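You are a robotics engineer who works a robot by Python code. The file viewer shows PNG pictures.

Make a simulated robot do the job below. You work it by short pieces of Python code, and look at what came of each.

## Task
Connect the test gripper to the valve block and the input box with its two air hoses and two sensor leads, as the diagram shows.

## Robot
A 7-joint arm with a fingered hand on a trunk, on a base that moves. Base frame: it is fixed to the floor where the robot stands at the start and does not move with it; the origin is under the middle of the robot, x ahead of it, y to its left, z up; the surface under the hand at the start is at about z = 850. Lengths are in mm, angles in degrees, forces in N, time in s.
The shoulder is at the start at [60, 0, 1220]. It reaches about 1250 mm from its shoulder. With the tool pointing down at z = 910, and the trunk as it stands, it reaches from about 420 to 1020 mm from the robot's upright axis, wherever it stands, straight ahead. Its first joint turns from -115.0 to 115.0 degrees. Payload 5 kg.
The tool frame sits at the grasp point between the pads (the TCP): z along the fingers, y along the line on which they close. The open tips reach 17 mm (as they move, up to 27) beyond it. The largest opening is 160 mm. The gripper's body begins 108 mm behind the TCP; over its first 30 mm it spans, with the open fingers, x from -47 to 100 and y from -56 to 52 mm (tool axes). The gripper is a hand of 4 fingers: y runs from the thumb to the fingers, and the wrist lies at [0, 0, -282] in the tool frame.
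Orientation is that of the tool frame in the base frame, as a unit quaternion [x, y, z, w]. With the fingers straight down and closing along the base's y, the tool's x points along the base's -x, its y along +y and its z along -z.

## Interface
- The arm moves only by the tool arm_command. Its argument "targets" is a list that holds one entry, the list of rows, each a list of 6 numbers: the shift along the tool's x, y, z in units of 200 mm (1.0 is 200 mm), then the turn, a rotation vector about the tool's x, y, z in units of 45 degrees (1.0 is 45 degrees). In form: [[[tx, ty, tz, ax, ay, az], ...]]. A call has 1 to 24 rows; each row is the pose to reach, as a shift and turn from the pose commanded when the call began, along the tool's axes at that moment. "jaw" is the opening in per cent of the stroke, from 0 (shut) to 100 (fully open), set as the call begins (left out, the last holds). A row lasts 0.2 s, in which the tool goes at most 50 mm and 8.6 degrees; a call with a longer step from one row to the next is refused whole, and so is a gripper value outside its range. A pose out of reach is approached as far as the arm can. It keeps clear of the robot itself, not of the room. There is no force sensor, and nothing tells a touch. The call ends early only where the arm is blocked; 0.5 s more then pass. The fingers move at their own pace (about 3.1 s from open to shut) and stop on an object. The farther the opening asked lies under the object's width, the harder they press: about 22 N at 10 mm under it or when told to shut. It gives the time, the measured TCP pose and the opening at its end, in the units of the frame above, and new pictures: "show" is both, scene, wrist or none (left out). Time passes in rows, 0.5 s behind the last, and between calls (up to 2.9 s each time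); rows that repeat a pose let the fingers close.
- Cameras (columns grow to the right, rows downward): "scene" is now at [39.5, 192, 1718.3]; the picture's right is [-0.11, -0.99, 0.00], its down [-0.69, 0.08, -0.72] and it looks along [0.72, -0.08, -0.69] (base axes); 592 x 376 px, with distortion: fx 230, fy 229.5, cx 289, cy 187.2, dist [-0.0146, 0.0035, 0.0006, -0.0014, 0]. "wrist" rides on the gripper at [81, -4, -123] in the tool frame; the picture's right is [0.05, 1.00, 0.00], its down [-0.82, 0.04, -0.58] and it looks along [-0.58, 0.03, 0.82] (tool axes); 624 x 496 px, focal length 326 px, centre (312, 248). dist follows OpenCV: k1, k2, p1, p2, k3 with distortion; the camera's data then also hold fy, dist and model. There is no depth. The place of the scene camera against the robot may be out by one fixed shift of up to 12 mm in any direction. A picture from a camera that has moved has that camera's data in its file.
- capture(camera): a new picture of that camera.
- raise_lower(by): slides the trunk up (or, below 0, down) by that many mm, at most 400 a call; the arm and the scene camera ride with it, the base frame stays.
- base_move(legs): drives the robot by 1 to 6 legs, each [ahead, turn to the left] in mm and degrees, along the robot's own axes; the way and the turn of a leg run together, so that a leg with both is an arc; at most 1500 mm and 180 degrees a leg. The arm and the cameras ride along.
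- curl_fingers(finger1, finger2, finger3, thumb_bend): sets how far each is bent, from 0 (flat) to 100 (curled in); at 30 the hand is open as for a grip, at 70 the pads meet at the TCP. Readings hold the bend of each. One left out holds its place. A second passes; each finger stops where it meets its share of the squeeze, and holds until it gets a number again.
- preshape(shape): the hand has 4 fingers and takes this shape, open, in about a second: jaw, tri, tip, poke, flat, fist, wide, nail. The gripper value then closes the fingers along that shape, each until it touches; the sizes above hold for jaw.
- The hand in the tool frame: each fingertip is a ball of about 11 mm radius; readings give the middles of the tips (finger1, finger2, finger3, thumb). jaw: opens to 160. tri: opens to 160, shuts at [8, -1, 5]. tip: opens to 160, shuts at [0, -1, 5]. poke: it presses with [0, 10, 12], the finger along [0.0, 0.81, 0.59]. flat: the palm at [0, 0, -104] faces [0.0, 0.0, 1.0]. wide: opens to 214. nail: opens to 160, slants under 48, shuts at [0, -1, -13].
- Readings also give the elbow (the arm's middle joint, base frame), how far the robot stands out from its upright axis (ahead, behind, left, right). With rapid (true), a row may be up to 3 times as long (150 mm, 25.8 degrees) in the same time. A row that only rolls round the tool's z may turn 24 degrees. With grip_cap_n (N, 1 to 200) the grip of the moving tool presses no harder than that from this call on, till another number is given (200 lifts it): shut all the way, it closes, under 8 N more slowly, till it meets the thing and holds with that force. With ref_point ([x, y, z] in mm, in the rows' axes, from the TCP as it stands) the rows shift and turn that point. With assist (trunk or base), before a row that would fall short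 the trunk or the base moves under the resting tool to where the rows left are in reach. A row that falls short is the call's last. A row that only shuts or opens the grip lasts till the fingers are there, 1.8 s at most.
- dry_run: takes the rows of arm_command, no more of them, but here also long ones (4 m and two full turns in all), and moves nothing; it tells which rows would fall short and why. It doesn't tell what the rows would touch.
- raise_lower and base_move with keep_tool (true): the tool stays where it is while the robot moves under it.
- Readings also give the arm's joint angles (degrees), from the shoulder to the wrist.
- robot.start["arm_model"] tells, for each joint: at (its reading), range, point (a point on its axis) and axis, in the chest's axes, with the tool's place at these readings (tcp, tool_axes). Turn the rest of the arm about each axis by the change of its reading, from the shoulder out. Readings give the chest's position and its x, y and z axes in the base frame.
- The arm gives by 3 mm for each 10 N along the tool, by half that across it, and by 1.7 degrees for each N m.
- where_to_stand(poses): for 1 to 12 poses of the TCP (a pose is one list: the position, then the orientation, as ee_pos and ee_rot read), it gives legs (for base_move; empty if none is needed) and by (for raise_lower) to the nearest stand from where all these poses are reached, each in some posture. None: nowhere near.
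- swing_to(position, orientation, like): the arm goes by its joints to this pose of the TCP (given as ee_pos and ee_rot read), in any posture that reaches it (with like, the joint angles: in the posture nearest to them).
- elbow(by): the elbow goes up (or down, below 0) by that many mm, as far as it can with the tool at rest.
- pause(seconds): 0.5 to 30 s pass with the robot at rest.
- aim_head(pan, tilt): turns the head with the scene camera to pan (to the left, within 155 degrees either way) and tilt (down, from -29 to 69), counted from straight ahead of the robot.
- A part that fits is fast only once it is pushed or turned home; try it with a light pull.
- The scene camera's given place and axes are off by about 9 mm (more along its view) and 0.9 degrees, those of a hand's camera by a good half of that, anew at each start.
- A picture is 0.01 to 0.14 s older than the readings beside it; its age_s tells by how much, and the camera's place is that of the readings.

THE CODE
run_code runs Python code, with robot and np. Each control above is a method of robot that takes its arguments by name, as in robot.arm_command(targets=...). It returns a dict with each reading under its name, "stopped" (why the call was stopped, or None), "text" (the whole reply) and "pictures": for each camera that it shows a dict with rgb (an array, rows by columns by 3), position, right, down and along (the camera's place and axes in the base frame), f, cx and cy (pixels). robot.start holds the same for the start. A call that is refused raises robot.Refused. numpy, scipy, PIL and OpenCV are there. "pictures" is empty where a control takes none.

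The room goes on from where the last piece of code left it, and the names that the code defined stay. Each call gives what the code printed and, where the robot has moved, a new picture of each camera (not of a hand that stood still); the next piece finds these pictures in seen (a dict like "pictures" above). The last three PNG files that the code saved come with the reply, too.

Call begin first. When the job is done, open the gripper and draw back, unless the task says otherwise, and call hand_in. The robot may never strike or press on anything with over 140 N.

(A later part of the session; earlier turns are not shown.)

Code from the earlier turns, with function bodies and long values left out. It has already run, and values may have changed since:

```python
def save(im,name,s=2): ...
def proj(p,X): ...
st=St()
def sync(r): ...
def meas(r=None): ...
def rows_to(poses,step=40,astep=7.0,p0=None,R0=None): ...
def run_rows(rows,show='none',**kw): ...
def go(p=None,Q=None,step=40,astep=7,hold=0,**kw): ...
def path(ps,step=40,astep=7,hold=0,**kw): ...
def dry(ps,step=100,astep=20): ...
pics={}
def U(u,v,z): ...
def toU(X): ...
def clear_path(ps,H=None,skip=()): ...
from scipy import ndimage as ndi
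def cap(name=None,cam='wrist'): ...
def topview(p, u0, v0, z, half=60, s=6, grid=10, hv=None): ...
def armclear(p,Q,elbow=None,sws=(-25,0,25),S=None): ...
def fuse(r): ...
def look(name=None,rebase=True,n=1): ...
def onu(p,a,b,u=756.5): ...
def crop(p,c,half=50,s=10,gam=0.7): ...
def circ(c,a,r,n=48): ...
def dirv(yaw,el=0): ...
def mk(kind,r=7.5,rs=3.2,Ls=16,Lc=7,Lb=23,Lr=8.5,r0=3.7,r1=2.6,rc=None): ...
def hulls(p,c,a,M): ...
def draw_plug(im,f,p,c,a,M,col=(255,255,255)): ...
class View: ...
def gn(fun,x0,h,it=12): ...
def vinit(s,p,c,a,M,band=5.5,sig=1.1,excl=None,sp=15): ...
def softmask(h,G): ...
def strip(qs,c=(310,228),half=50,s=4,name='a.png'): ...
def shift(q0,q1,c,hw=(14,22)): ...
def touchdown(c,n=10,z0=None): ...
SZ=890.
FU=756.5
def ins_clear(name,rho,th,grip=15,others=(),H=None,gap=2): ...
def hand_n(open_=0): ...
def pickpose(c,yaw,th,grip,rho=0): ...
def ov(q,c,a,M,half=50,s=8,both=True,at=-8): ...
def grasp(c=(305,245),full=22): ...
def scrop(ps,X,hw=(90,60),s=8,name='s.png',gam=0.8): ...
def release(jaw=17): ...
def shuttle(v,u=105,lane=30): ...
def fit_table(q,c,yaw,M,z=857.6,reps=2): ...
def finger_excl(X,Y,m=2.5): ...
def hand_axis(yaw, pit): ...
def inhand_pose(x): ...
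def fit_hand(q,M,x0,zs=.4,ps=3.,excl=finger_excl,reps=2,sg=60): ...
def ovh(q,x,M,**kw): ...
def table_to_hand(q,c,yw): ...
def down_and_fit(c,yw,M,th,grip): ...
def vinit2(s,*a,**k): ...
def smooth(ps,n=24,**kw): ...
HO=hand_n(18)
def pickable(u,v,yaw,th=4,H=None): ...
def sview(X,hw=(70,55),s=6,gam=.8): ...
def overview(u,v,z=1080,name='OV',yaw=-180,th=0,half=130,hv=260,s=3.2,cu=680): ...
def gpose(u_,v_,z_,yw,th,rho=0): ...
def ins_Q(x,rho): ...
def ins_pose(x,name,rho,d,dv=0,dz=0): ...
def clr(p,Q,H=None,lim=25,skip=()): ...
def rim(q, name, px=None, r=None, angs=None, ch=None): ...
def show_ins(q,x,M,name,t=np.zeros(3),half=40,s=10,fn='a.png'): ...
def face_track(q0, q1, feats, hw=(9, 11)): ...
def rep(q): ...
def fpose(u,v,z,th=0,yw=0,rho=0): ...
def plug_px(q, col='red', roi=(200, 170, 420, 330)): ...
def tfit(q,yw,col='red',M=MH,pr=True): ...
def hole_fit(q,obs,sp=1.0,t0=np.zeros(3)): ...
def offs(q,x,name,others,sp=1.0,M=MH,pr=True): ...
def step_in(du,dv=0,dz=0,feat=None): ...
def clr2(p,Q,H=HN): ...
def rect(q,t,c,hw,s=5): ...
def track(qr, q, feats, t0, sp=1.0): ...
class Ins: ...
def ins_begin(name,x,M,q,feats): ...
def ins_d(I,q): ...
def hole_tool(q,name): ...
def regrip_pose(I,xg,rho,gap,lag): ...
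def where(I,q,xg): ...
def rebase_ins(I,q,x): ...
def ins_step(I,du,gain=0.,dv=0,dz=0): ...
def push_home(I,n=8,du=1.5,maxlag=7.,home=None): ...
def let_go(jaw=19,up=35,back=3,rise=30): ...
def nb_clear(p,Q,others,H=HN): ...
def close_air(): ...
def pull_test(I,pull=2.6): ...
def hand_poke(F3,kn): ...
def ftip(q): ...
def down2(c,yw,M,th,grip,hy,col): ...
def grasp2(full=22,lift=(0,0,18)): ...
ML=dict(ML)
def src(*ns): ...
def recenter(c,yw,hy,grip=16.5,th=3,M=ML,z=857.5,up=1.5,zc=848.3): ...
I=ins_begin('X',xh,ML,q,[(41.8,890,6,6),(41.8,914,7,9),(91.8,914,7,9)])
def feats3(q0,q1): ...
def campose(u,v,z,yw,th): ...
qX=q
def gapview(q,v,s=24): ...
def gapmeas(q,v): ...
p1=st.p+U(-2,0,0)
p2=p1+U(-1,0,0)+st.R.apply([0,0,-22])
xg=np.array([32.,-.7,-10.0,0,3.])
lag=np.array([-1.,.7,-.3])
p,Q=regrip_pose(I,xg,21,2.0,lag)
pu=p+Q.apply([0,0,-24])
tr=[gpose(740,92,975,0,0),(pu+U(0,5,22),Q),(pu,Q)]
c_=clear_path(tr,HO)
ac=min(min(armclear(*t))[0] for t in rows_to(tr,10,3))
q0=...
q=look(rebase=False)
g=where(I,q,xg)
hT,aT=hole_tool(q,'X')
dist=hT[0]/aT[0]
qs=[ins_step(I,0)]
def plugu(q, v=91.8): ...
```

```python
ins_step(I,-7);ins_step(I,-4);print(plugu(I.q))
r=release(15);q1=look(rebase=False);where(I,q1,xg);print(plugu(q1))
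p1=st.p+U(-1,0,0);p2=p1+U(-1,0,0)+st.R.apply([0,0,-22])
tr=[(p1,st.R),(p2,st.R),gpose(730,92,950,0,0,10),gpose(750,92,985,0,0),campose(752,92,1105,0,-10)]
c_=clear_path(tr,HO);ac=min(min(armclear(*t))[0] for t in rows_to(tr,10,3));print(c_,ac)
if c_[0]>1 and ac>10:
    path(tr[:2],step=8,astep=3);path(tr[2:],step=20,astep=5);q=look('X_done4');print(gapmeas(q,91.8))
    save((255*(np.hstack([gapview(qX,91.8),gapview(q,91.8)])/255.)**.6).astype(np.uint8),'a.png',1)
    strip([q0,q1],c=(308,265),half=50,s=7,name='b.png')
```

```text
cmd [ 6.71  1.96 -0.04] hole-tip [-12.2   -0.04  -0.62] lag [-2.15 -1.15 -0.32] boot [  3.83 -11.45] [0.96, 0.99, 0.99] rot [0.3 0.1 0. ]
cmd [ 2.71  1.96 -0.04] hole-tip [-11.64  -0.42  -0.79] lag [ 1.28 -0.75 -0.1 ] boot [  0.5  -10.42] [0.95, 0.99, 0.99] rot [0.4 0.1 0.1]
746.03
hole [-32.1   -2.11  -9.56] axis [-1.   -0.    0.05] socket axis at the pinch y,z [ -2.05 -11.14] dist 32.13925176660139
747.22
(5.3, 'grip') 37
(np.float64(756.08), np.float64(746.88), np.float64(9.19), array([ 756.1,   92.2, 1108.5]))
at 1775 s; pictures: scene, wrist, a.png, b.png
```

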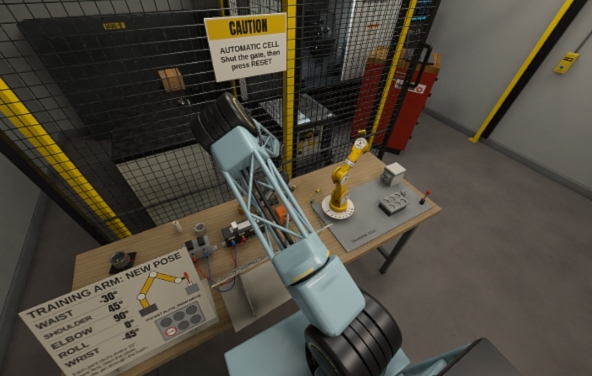

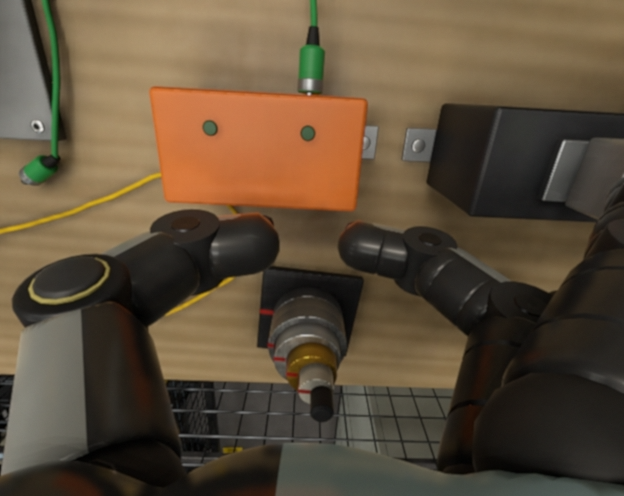

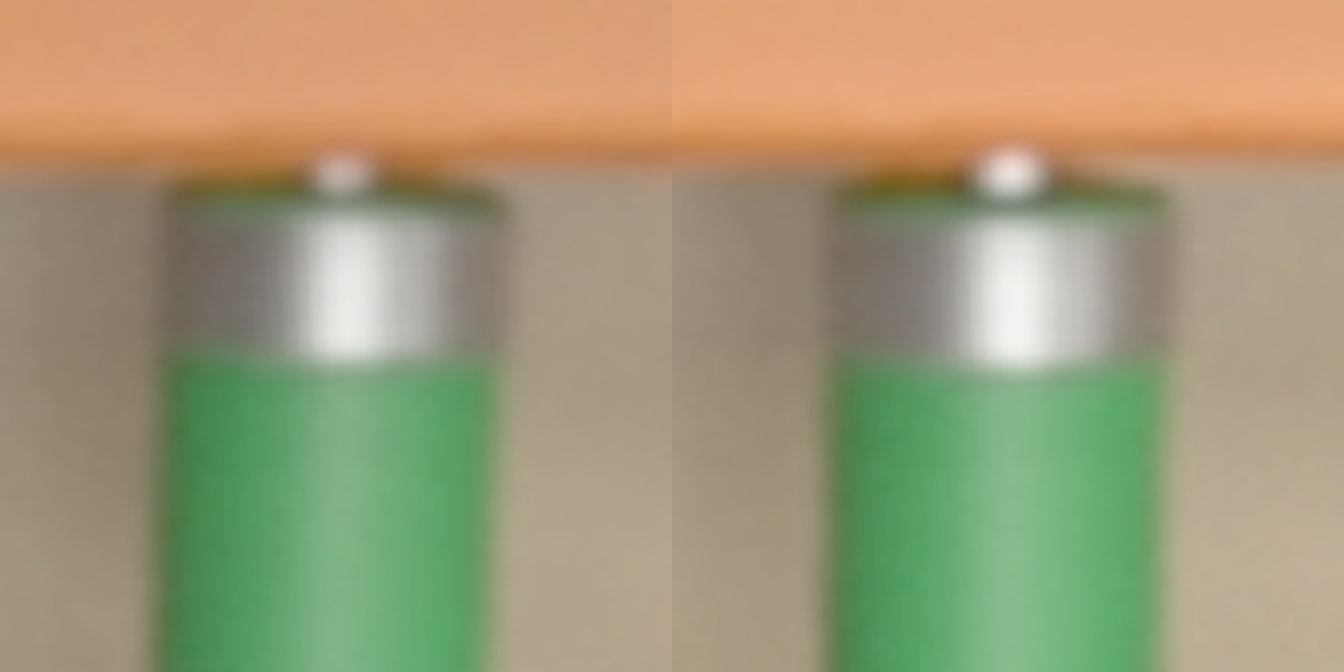

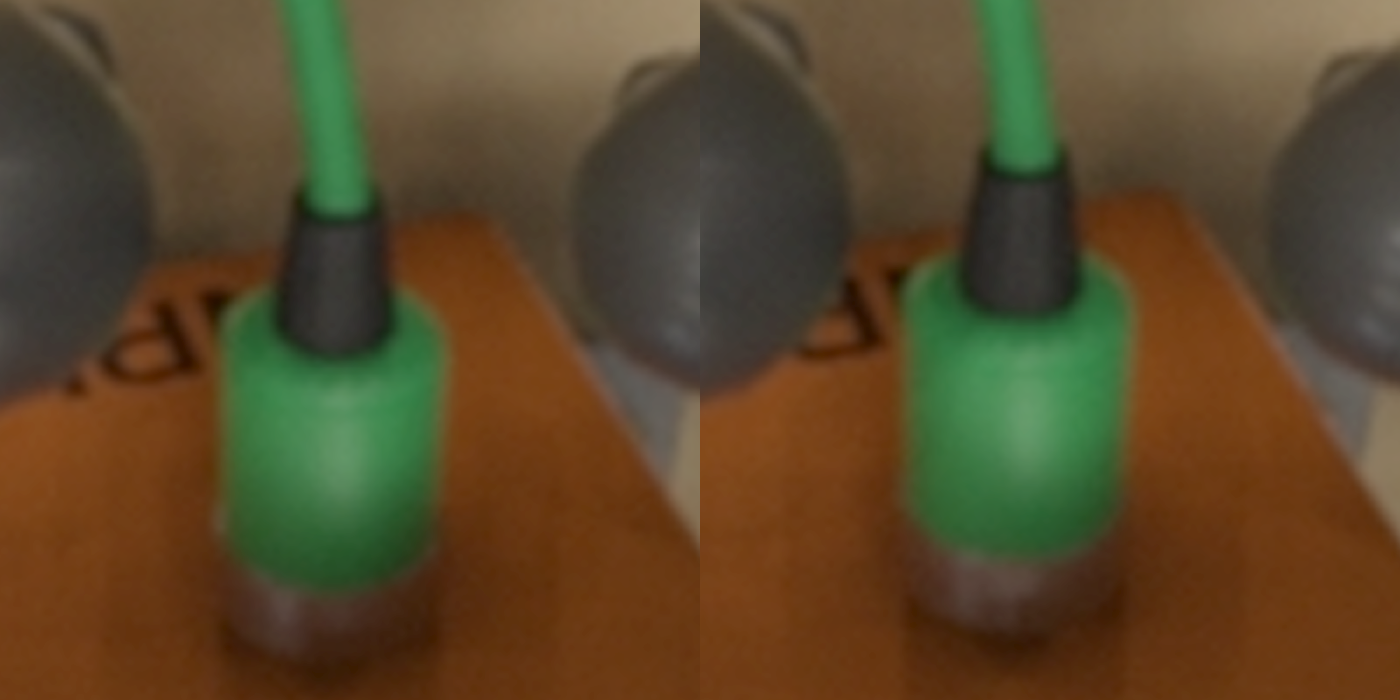

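```python
cY=U(970,-91,857.6);ywY=-73
p,Q=pickpose(cY,ywY,3,16.5)
tr=[gpose(830,40,1030,-20,0),(p+[0,0,130],Q),(p+[0,0,70],Q)]
c_=clear_path(tr,HO);print(c_,clr(p,Q,HO),[armclear(*t) for t in tr+[(p,Q)]]);d_=dry(tr+[(p,Q)]);print(d_[:150])
if c_[0]>10 and d_.startswith('every'):
    path(tr,step=35,astep=7,jaw=17.5,grip_cap_n=200);q=look();print(armclear(*q['ee'],elbow=np.array(st.r['elbow'])),st.r['width'])
    cY,ywY=fit_table(q,cY,ywY,ML,reps=3);print(toU(cY),ywY);save(ov(q,cY,dirv(ywY),ML,half=45,s=7),'a.png',1)
```

```text
(27.5, 'grip') {'table': -0.1} [[(179, 'board'), (188, 'tarm'), (184, 'tarm')], [(125, 'board'), (139, 'board'), (130, 'tarm')], [(107, 'board'), (121, 'board'), (106, 'tarm')], [(78, 'board'), (90, 'board'), (80, 'tarm')]]
every row is in reach
fingertips at the last pose, as now bent (base frame): [[1066.0, 144.0, 862.0], [987.0, 74.0, 860.0], [1092.0, 90.0, 865.0], [94
[(77, 'board')] 26.9
[968.91 -92.28 857.7 ] -71.98623451941225
at 1779 s; pictures: scene, wrist, a.png
```

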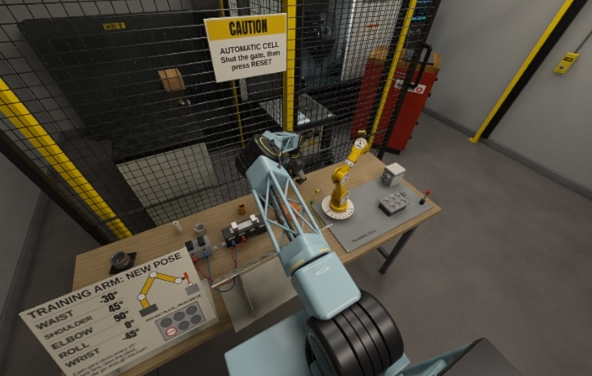

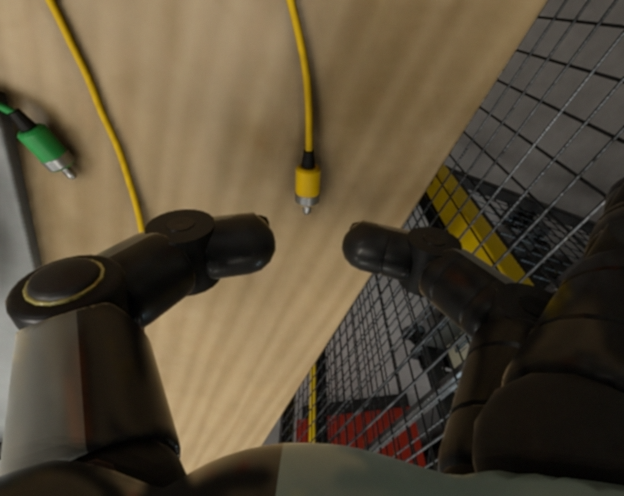

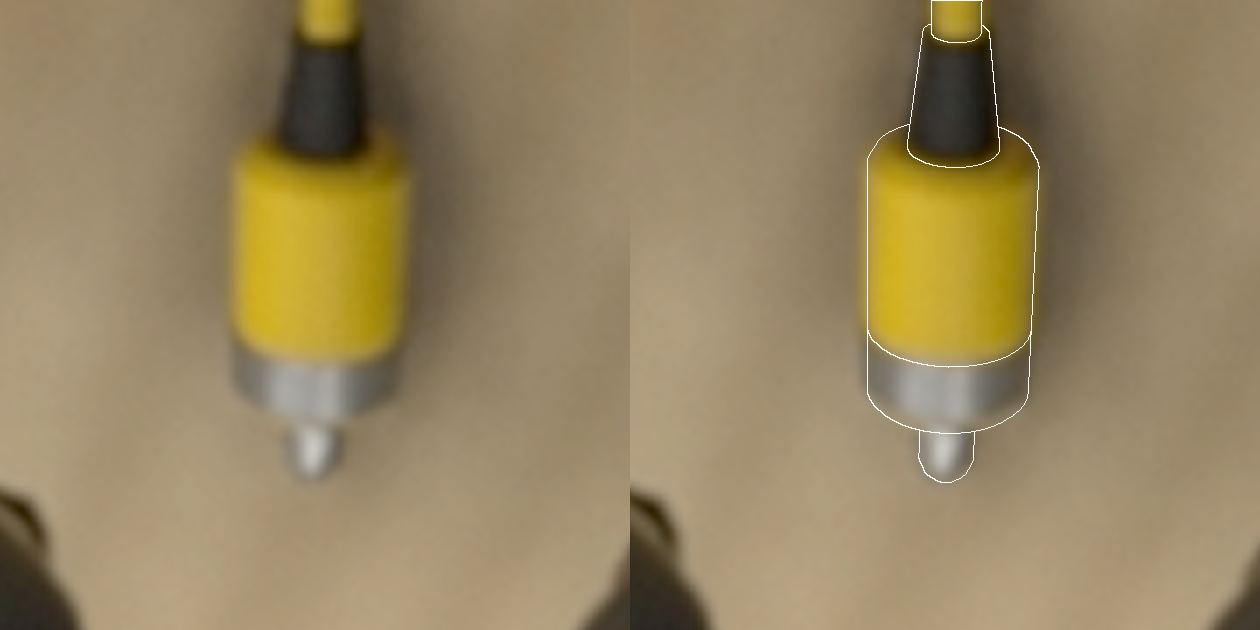

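```python
print(st.r['elbow']);sync(robot.elbow(by=80));print(st.r['elbow'],st.r['joint angles'],armclear(st.p,st.R,elbow=np.array(st.r['elbow'])))
x,q=down2(cY,ywY,ML,3,16.7,ywY,'yellow');print(armclear(st.p,st.R,elbow=np.array(st.r['elbow'])))
save(ovh(q,x,ML,half=45,s=7),'a.png',1)
```

```text
[615.7, 321.8, 1393.9]
[604.5, 229.8, 1450.9] [11.7, 70.4, -19.6, 61.5, -159.2, -49.4, 131.0] [(110, 'board')]
corr [-1.06  1.91 -2.08] [968.67 -92.12 857.7 ] -71.95473284045748
   851.9 853.0 [0.05 0.  ] [  0.3  24.9 -12.    0.1 -26.9 -13.4]
   850.9 851.7 [-0.71  2.3 ] [  0.3  24.9 -12.    0.1 -26.9 -13.4]
   849.9 850.6 [-0.25  1.77] [  0.3  24.9 -12.    0.1 -26.9 -13.4]
   848.9 850.2 [0.59 0.94] [  0.3  24.9 -12.    0.1 -26.9 -13.4]
   847.9 849.1 [-0.54  0.86] [  0.   23.9 -12.    0.1 -26.9 -13.4]
   846.9 848.6 [-0.72  0.43] [  0.   23.9 -12.    0.1 -26.9 -13.4]
   845.9 848.8 [-0.79  0.02] [  0.   23.9 -12.    0.1 -26.9 -13.4]
before closing [16.87 -2.22 -8.93 -0.1   2.95] [965.93 -76.1  848.77] [965.58 -74.29 845.93]
[(67, 'board')]
at 1792 s; pictures: scene, wrist, a.png
```

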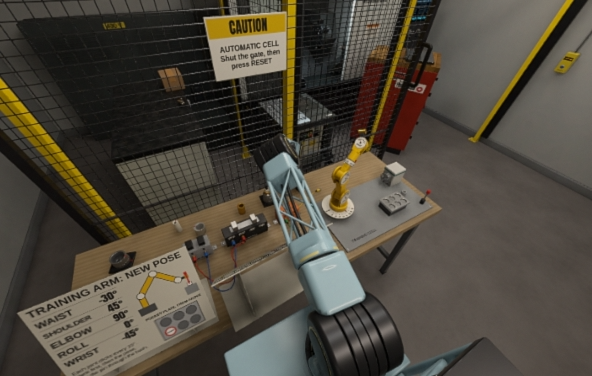

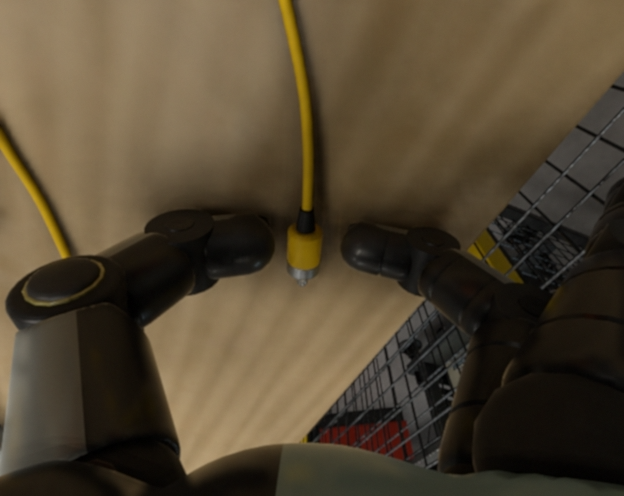

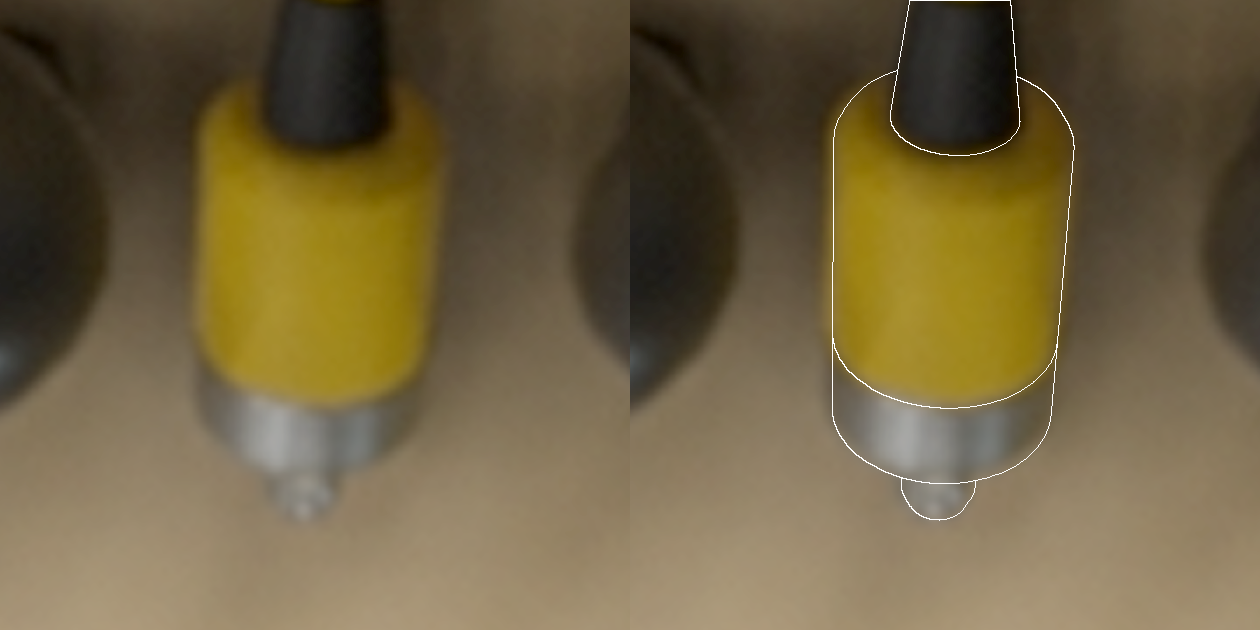

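```python
go(st.p+[0,0,1.0])
qs=grasp2(lift=(0,0,18));x1=fit_hand(qs[3],ML,[x[0],-1.5,x[2],0,x[4]],zs=.25,ps=2);print(x1,shift(qs[0],qs[3],(305,226),(7,7)));save(ovh(qs[3],x1,ML,half=45,s=7),'b.png',1)
```

```text
10.4 [[30.2, 102.6, 1.3], [-0.5, 13.9, -11.7], [-30.3, 100.9, 0.5], [0.0, -19.2, -13.5]]
9.4 [[30.0, 100.0, 2.1], [-1.0, 13.5, -13.1], [-29.4, 94.7, 4.1], [0.0, -19.2, -13.5]]
6.9 [[30.3, 94.8, 4.0], [0.0, 13.1, -12.2], [-29.4, 94.7, 4.1], [0.2, -16.8, -13.1]]
[4.0, 74.0, 6.0, 58.0] [[29.8, 122.2, -12.8], [0.0, 13.1, -12.2], [-29.6, 119.5, -11.7], [0.2, -16.8, -13.1]]
[17.05 -1.73 -8.89  0.24  4.14] [-0.77  1.02]
at 1806 s; pictures: scene, wrist, a.png, b.png
```

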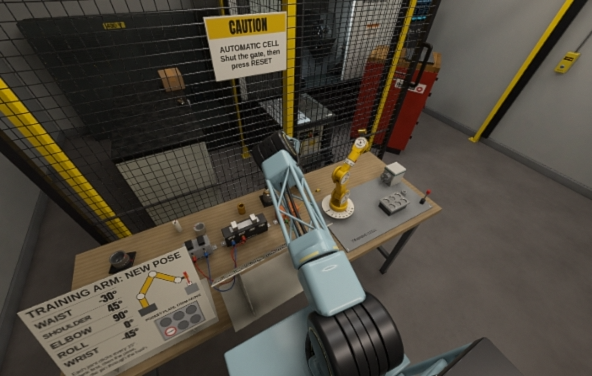

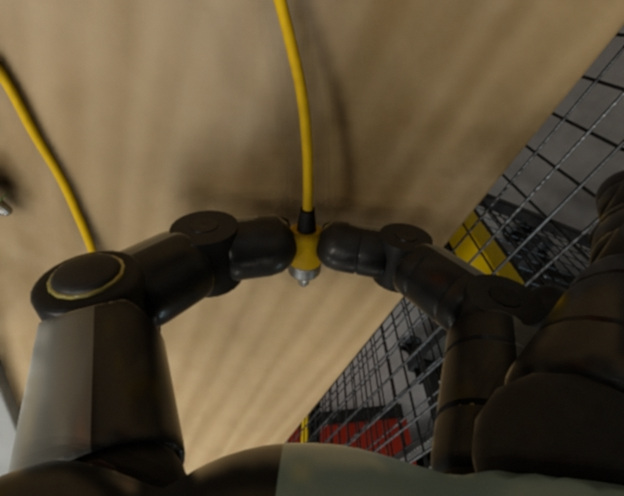

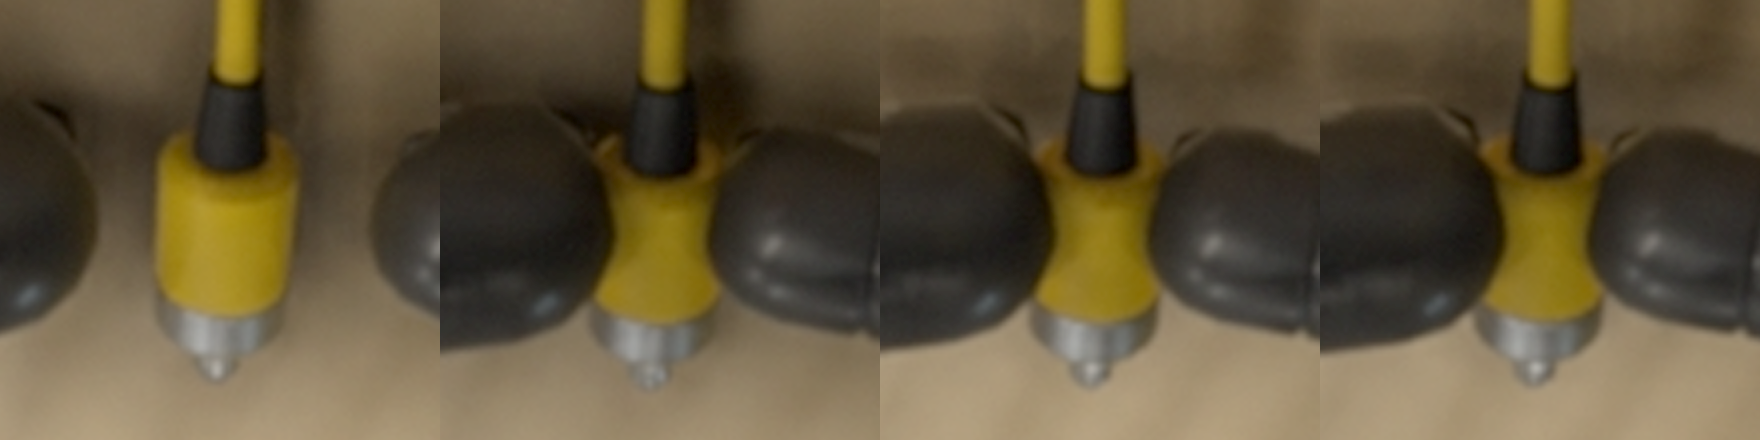

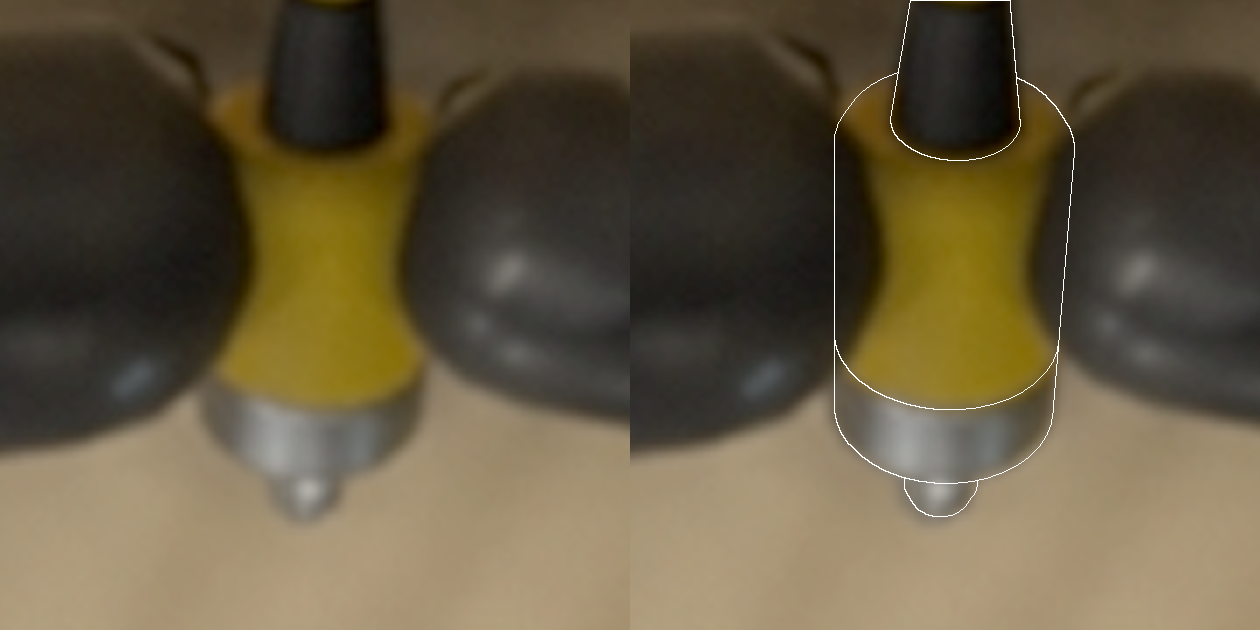

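```python
xh=np.array([17.1,-1.7,-9.0,.2,3.3]);pics['yHeld']=qs[3]
tr=[gpose(945,-85,960,-68,15),gpose(900,-70,1080,-55,33),gpose(825,-25,1100,-32,35),gpose(765,20,1085,-10,22)]
c_=clear_path(tr,skip=('table',));ac=min(min(armclear(*t))[0] for t in rows_to(tr,20,5));d_=dry(tr);print(c_,ac,d_[:100])
if c_[0]>10 and ac>25 and d_.startswith('every'):
    path(tr[:2],step=18,astep=4);q1=look();path(tr[2:],step=18,astep=4);q=look()
    print(shift(pics['yHeld'],q,(305,229),(7,7)));save(q1['rgb'],'a.png',1.2);save(topview(q,830,-70,855,150,3,grid=50,hv=150),'b.png',1)
```

```text
(59.1, 'tarm') 95 every row is in reach
fingertips at the last pose, as now bent (base frame): [[728.0, 252.0, 1078.0]
[ 0.42 -0.83]
at 1815 s; pictures: scene, wrist, a.png, b.png
```

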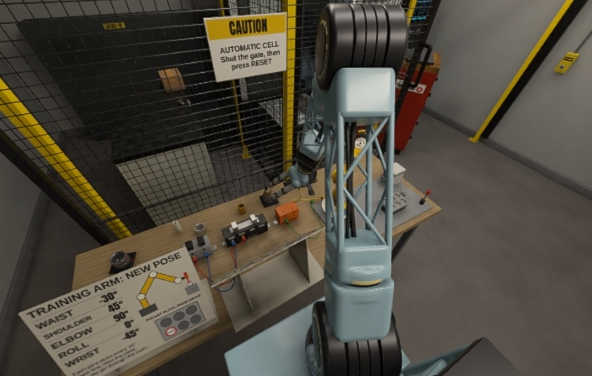

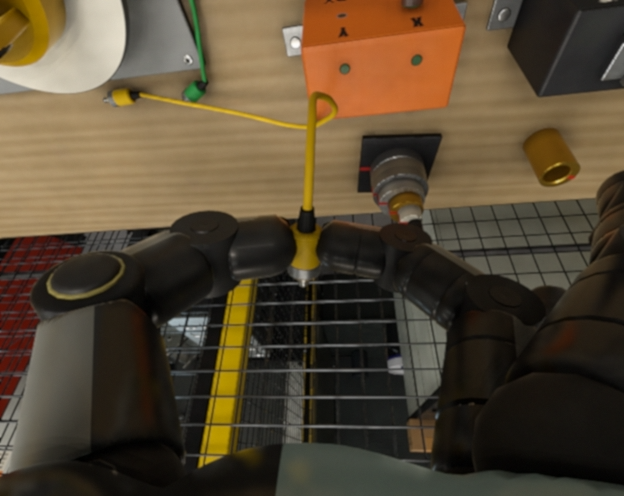

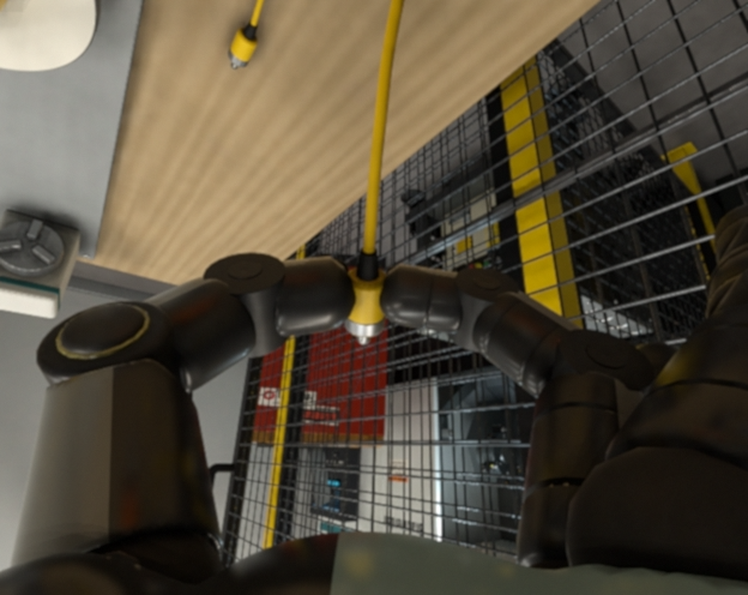

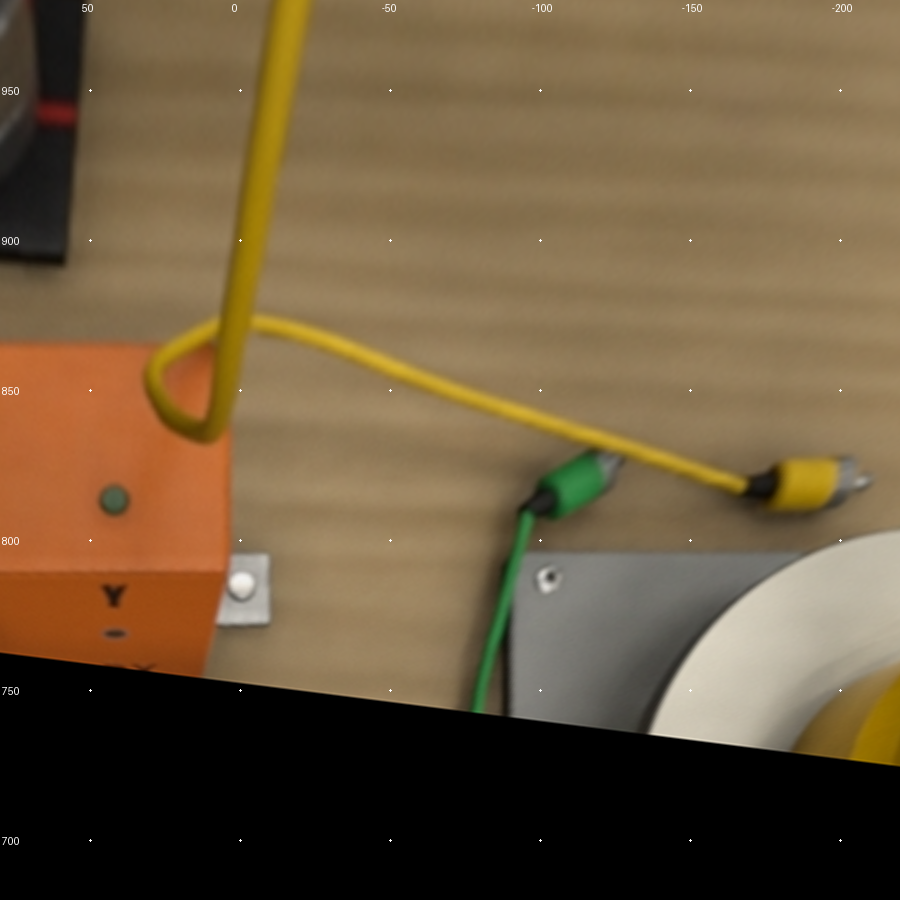

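```python
tr=[gpose(770,-35,1085,-5,18),gpose(735,-25,1050,0,12)]
c_=clear_path(tr,skip=('table',));ac=min(min(armclear(*t))[0] for t in rows_to(tr,20,5));d_=dry(tr);print(c_,ac,d_[:100],st.r['elbow'],armclear(st.p,st.R,elbow=np.array(st.r['elbow'])))
if c_[0]>10 and ac>25 and d_.startswith('every'):
    path(tr[:1],step=12,astep=3);q1=look();path(tr[1:],step=12,astep=3);q=look()
    print(shift(pics['yHeld'],q,(305,229),(7,7)));save(np.hstack([topview(q_,810,-70,855,150,3,grid=50,hv=150) for q_ in(q1,q)]),'b.png',1)
```

```text
(19.1, 'tarm') 108 every row is in reach
fingertips at the last pose, as now bent (base frame): [[683.0, 198.0, 1048.0] [408.2, 196.1, 1729.6] [(172, 'tarm')]
[ 0.37 -1.21]
at 1822 s; pictures: scene, wrist, b.png
```

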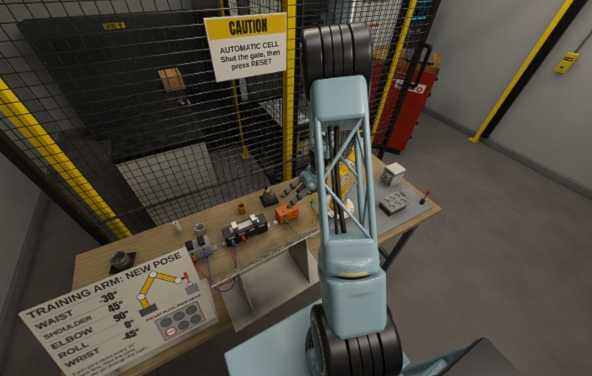

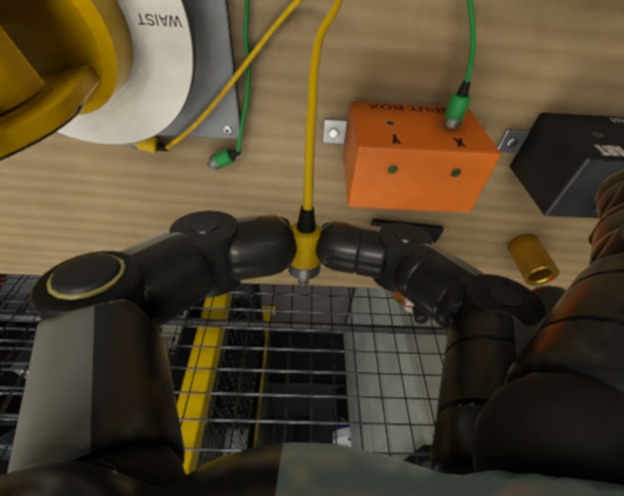

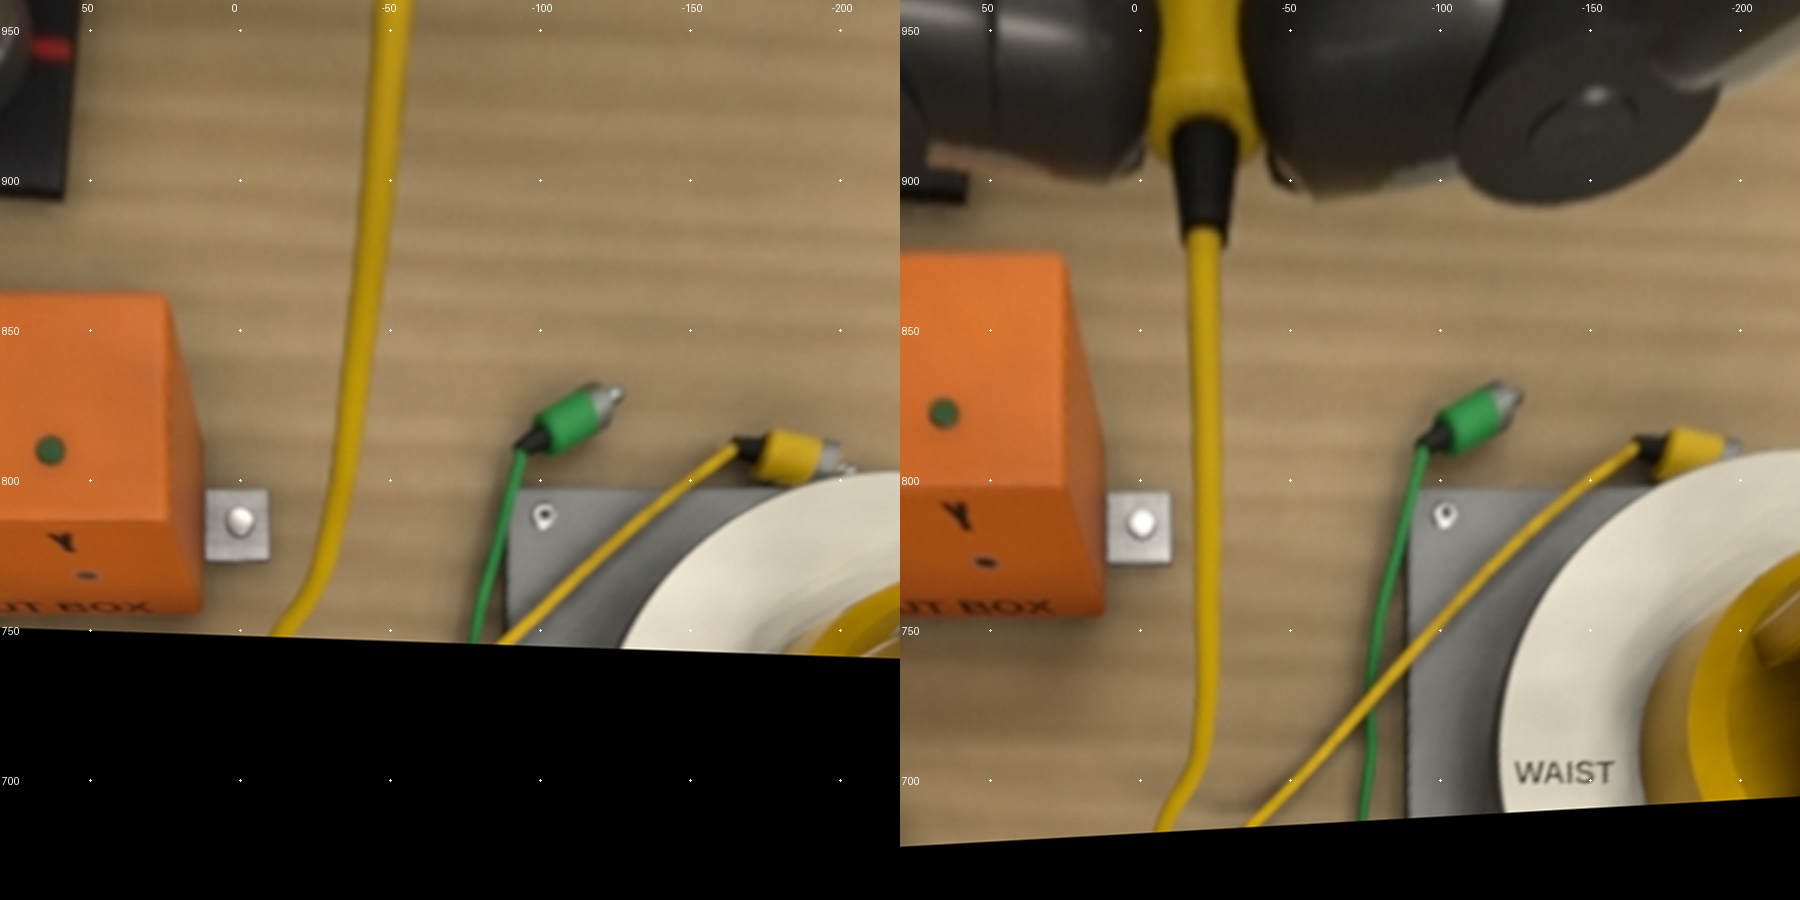

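```python
tr=[gpose(775,-30,1130,-10,30),gpose(815,-80,1235,-18,55),gpose(850,-145,1300,-20,72),gpose(865,-150,1340,-20,74),gpose(905,-100,1335,-25,74)]
c_=clear_path(tr,skip=('table',));ac=min(min(armclear(*t))[0] for t in rows_to(tr,20,5));d_=dry(tr);print(c_,ac,d_[:100])
if c_[0]>10 and ac>25 and d_.startswith('every'):
    path(tr[:4],step=14,astep=3.5);smooth(tr[4:],n=14);robot.pause(seconds=4)
    save(sview(U(880,-90,930),(45,50),9),'a.png',1)
    ps=cap(cam='scene');print([proj(ps,U(905,-100,z))[0].round(1) for z in (850,880,910)],proj(ps,U(880,-90,930)))
```

```text
(18.6, 'tarm') 117 every row is in reach
fingertips at the last pose, as now bent (base frame): [[934.0, 152.0, 1308.0]
[array([303.7, 192.2]), array([303.9, 188.6]), array([304.1, 184.9])] [[305.09 185.71]]
at 1837 s; pictures: scene, wrist, a.png
```

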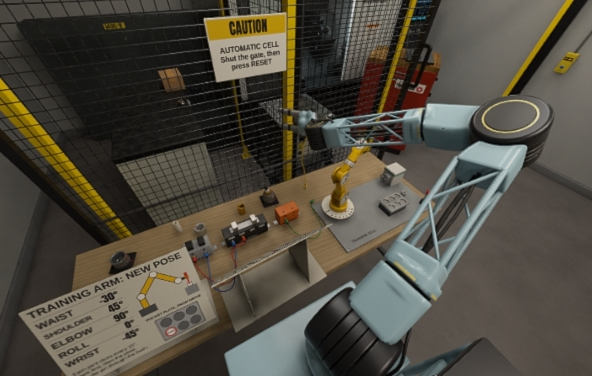

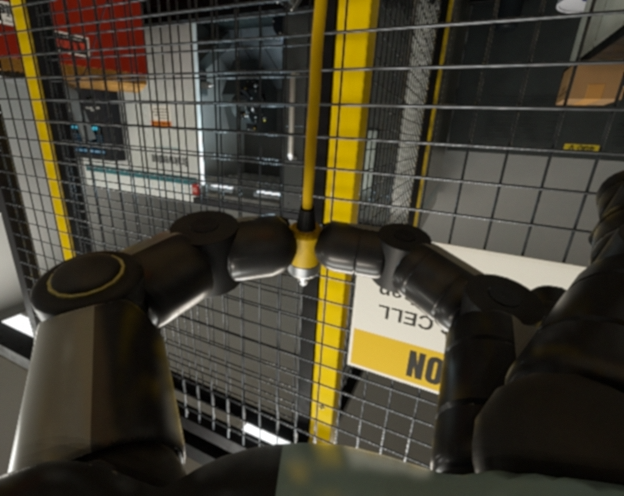

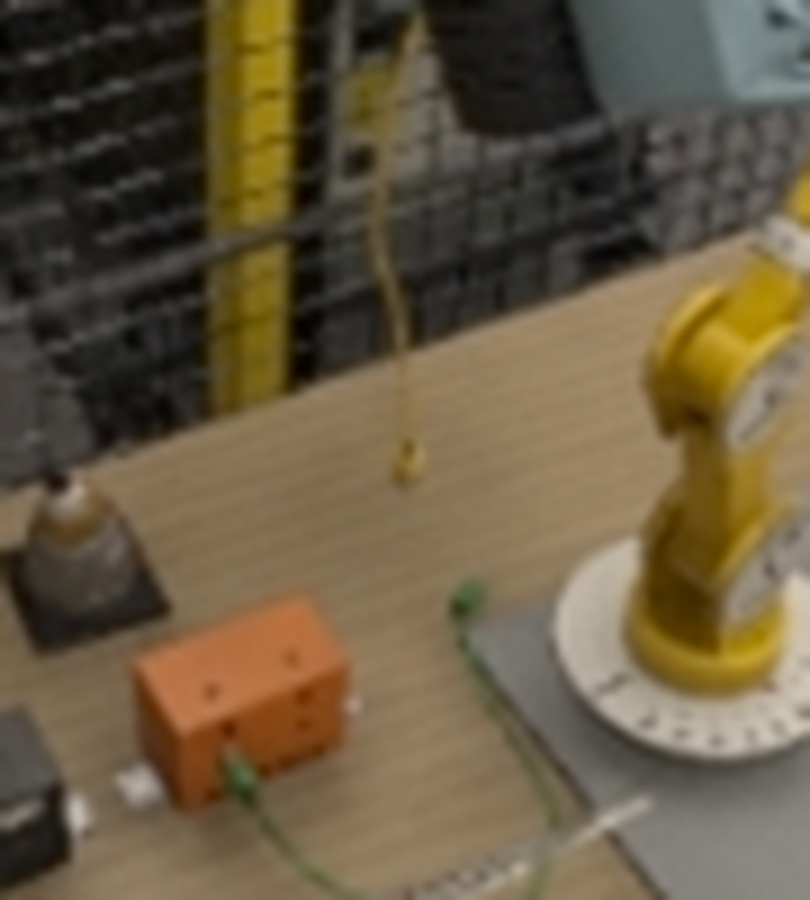

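```python
def ac_now(): 
    p_,Q_=meas(st.r);return toU(st.r['elbow']).round(),armclear(p_,Q_,elbow=np.array(st.r['elbow'])),st.r['joint angles']
print(ac_now())
r=robot.elbow(by=250);st.r=r;print(r['stopped'],ac_now(),toU(np.array(r['ee_pos'])-st.p))
```

```text
(array([ 275., -155., 1584.]), [(194, 'tarm')], [80.3, 57.1, 77.2, 118.1, -154.1, 50.2, 19.2])
None (array([ 316.,  -20., 1710.]), [(195, 'tarm')], [66.6, 36.3, 51.8, 117.9, -163.1, 41.0, 51.1]) [ 0.1  -0.34  0.7 ]
at 1839 s; pictures: scene, wrist
```

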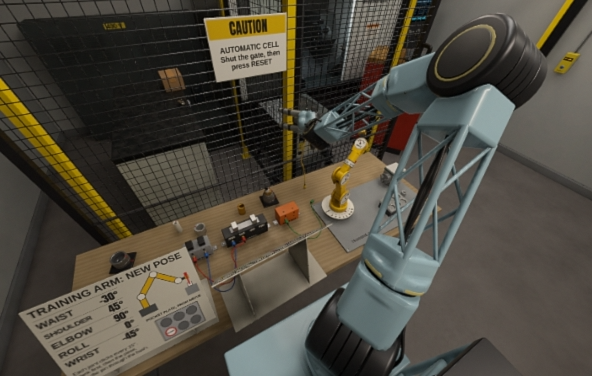

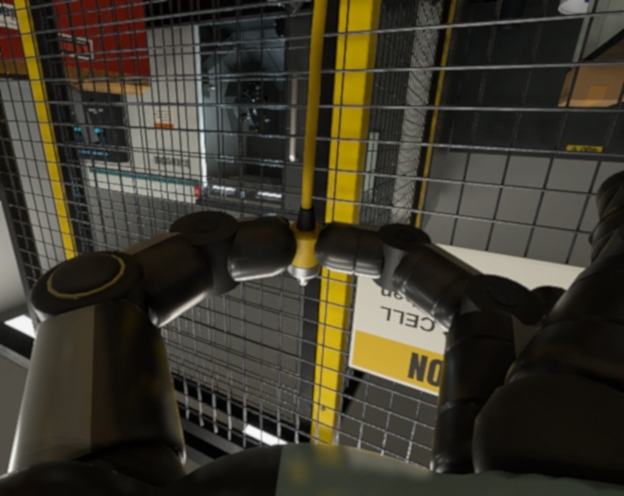

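```python
def gpath(ps,step=14,astep=3.5,nseg=5,amin=25,hmin=5,H=None,skip=('table',),**kw):
    c_=clear_path(ps,H,skip=skip);d_=dry(ps)
    if c_[0]<hmin or not d_.startswith('every'): print('NOT RUN',c_,d_[:250]);return False
    rows=rows_to(ps,step,astep);mn=999
    for i in range(0,len(rows),nseg):
        ch=rows[i:i+nseg];el=np.array(st.r['elbow']);a=min(armclear(p_,Q_,elbow=el)[0] for p_,Q_ in ch);mn=min(mn,a[0])
        if a[0]<amin: print('HALT',i,a,ac_now());return False
        r=run_rows(ch,**kw)
        if r['stopped']: return False
    print('ok hand',c_,'arm',mn,ac_now());return True
ims=[]
ok=gpath([gpose(905,-100,1308,-25,74)],step=6);ims.append(sview(U(860,-70,900),(30,35),8))
ok=ok and gpath([gpose(875,-79,1295,-25,73)],step=8,astep=2);ims.append(sview(U(860,-70,900),(30,35),8))
ok=ok and gpath([gpose(828,-45,1268,-22,68)],step=10,astep=2,nseg=8);ims.append(sview(U(860,-70,900),(30,35),8))
ok=ok and gpath([gpose(795,-25,1215,-15,50),gpose(770,-10,1140,-8,24)]);ims.append(sview(U(860,-70,900),(30,35),8))
q=look();save(np.hstack(ims),'a.png',1);save(topview(q,830,-60,855,150,3,grid=50,hv=150),'b.png',1)
```

```text
ok hand (111.5, 'tarm') arm 178 (array([ 324.,  -50., 1684.]), [(177, 'tarm')], [67.8, 40.8, 53.9, 118.3, -163.7, 44.3, 47.8])
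ok hand (108.6, 'tarm') arm 181 (array([ 310.,  -46., 1691.]), [(191, 'tarm')], [69.7, 40.2, 55.6, 123.6, -164.1, 47.8, 48.7])
ok hand (96.6, 'tarm') arm 158 (array([ 290.,  -37., 1705.]), [(158, 'board')], [72.9, 37.3, 57.3, 130.6, -164.2, 45.2, 49.7])
ok hand (47.3, 'tarm') arm 160 (array([ 415.,  166., 1751.]), [(179, 'tarm')], [18.2, 27.5, -9.7, 119.2, -131.8, -15.3, 27.3])
at 1852 s; pictures: scene, wrist, a.png, b.png
```

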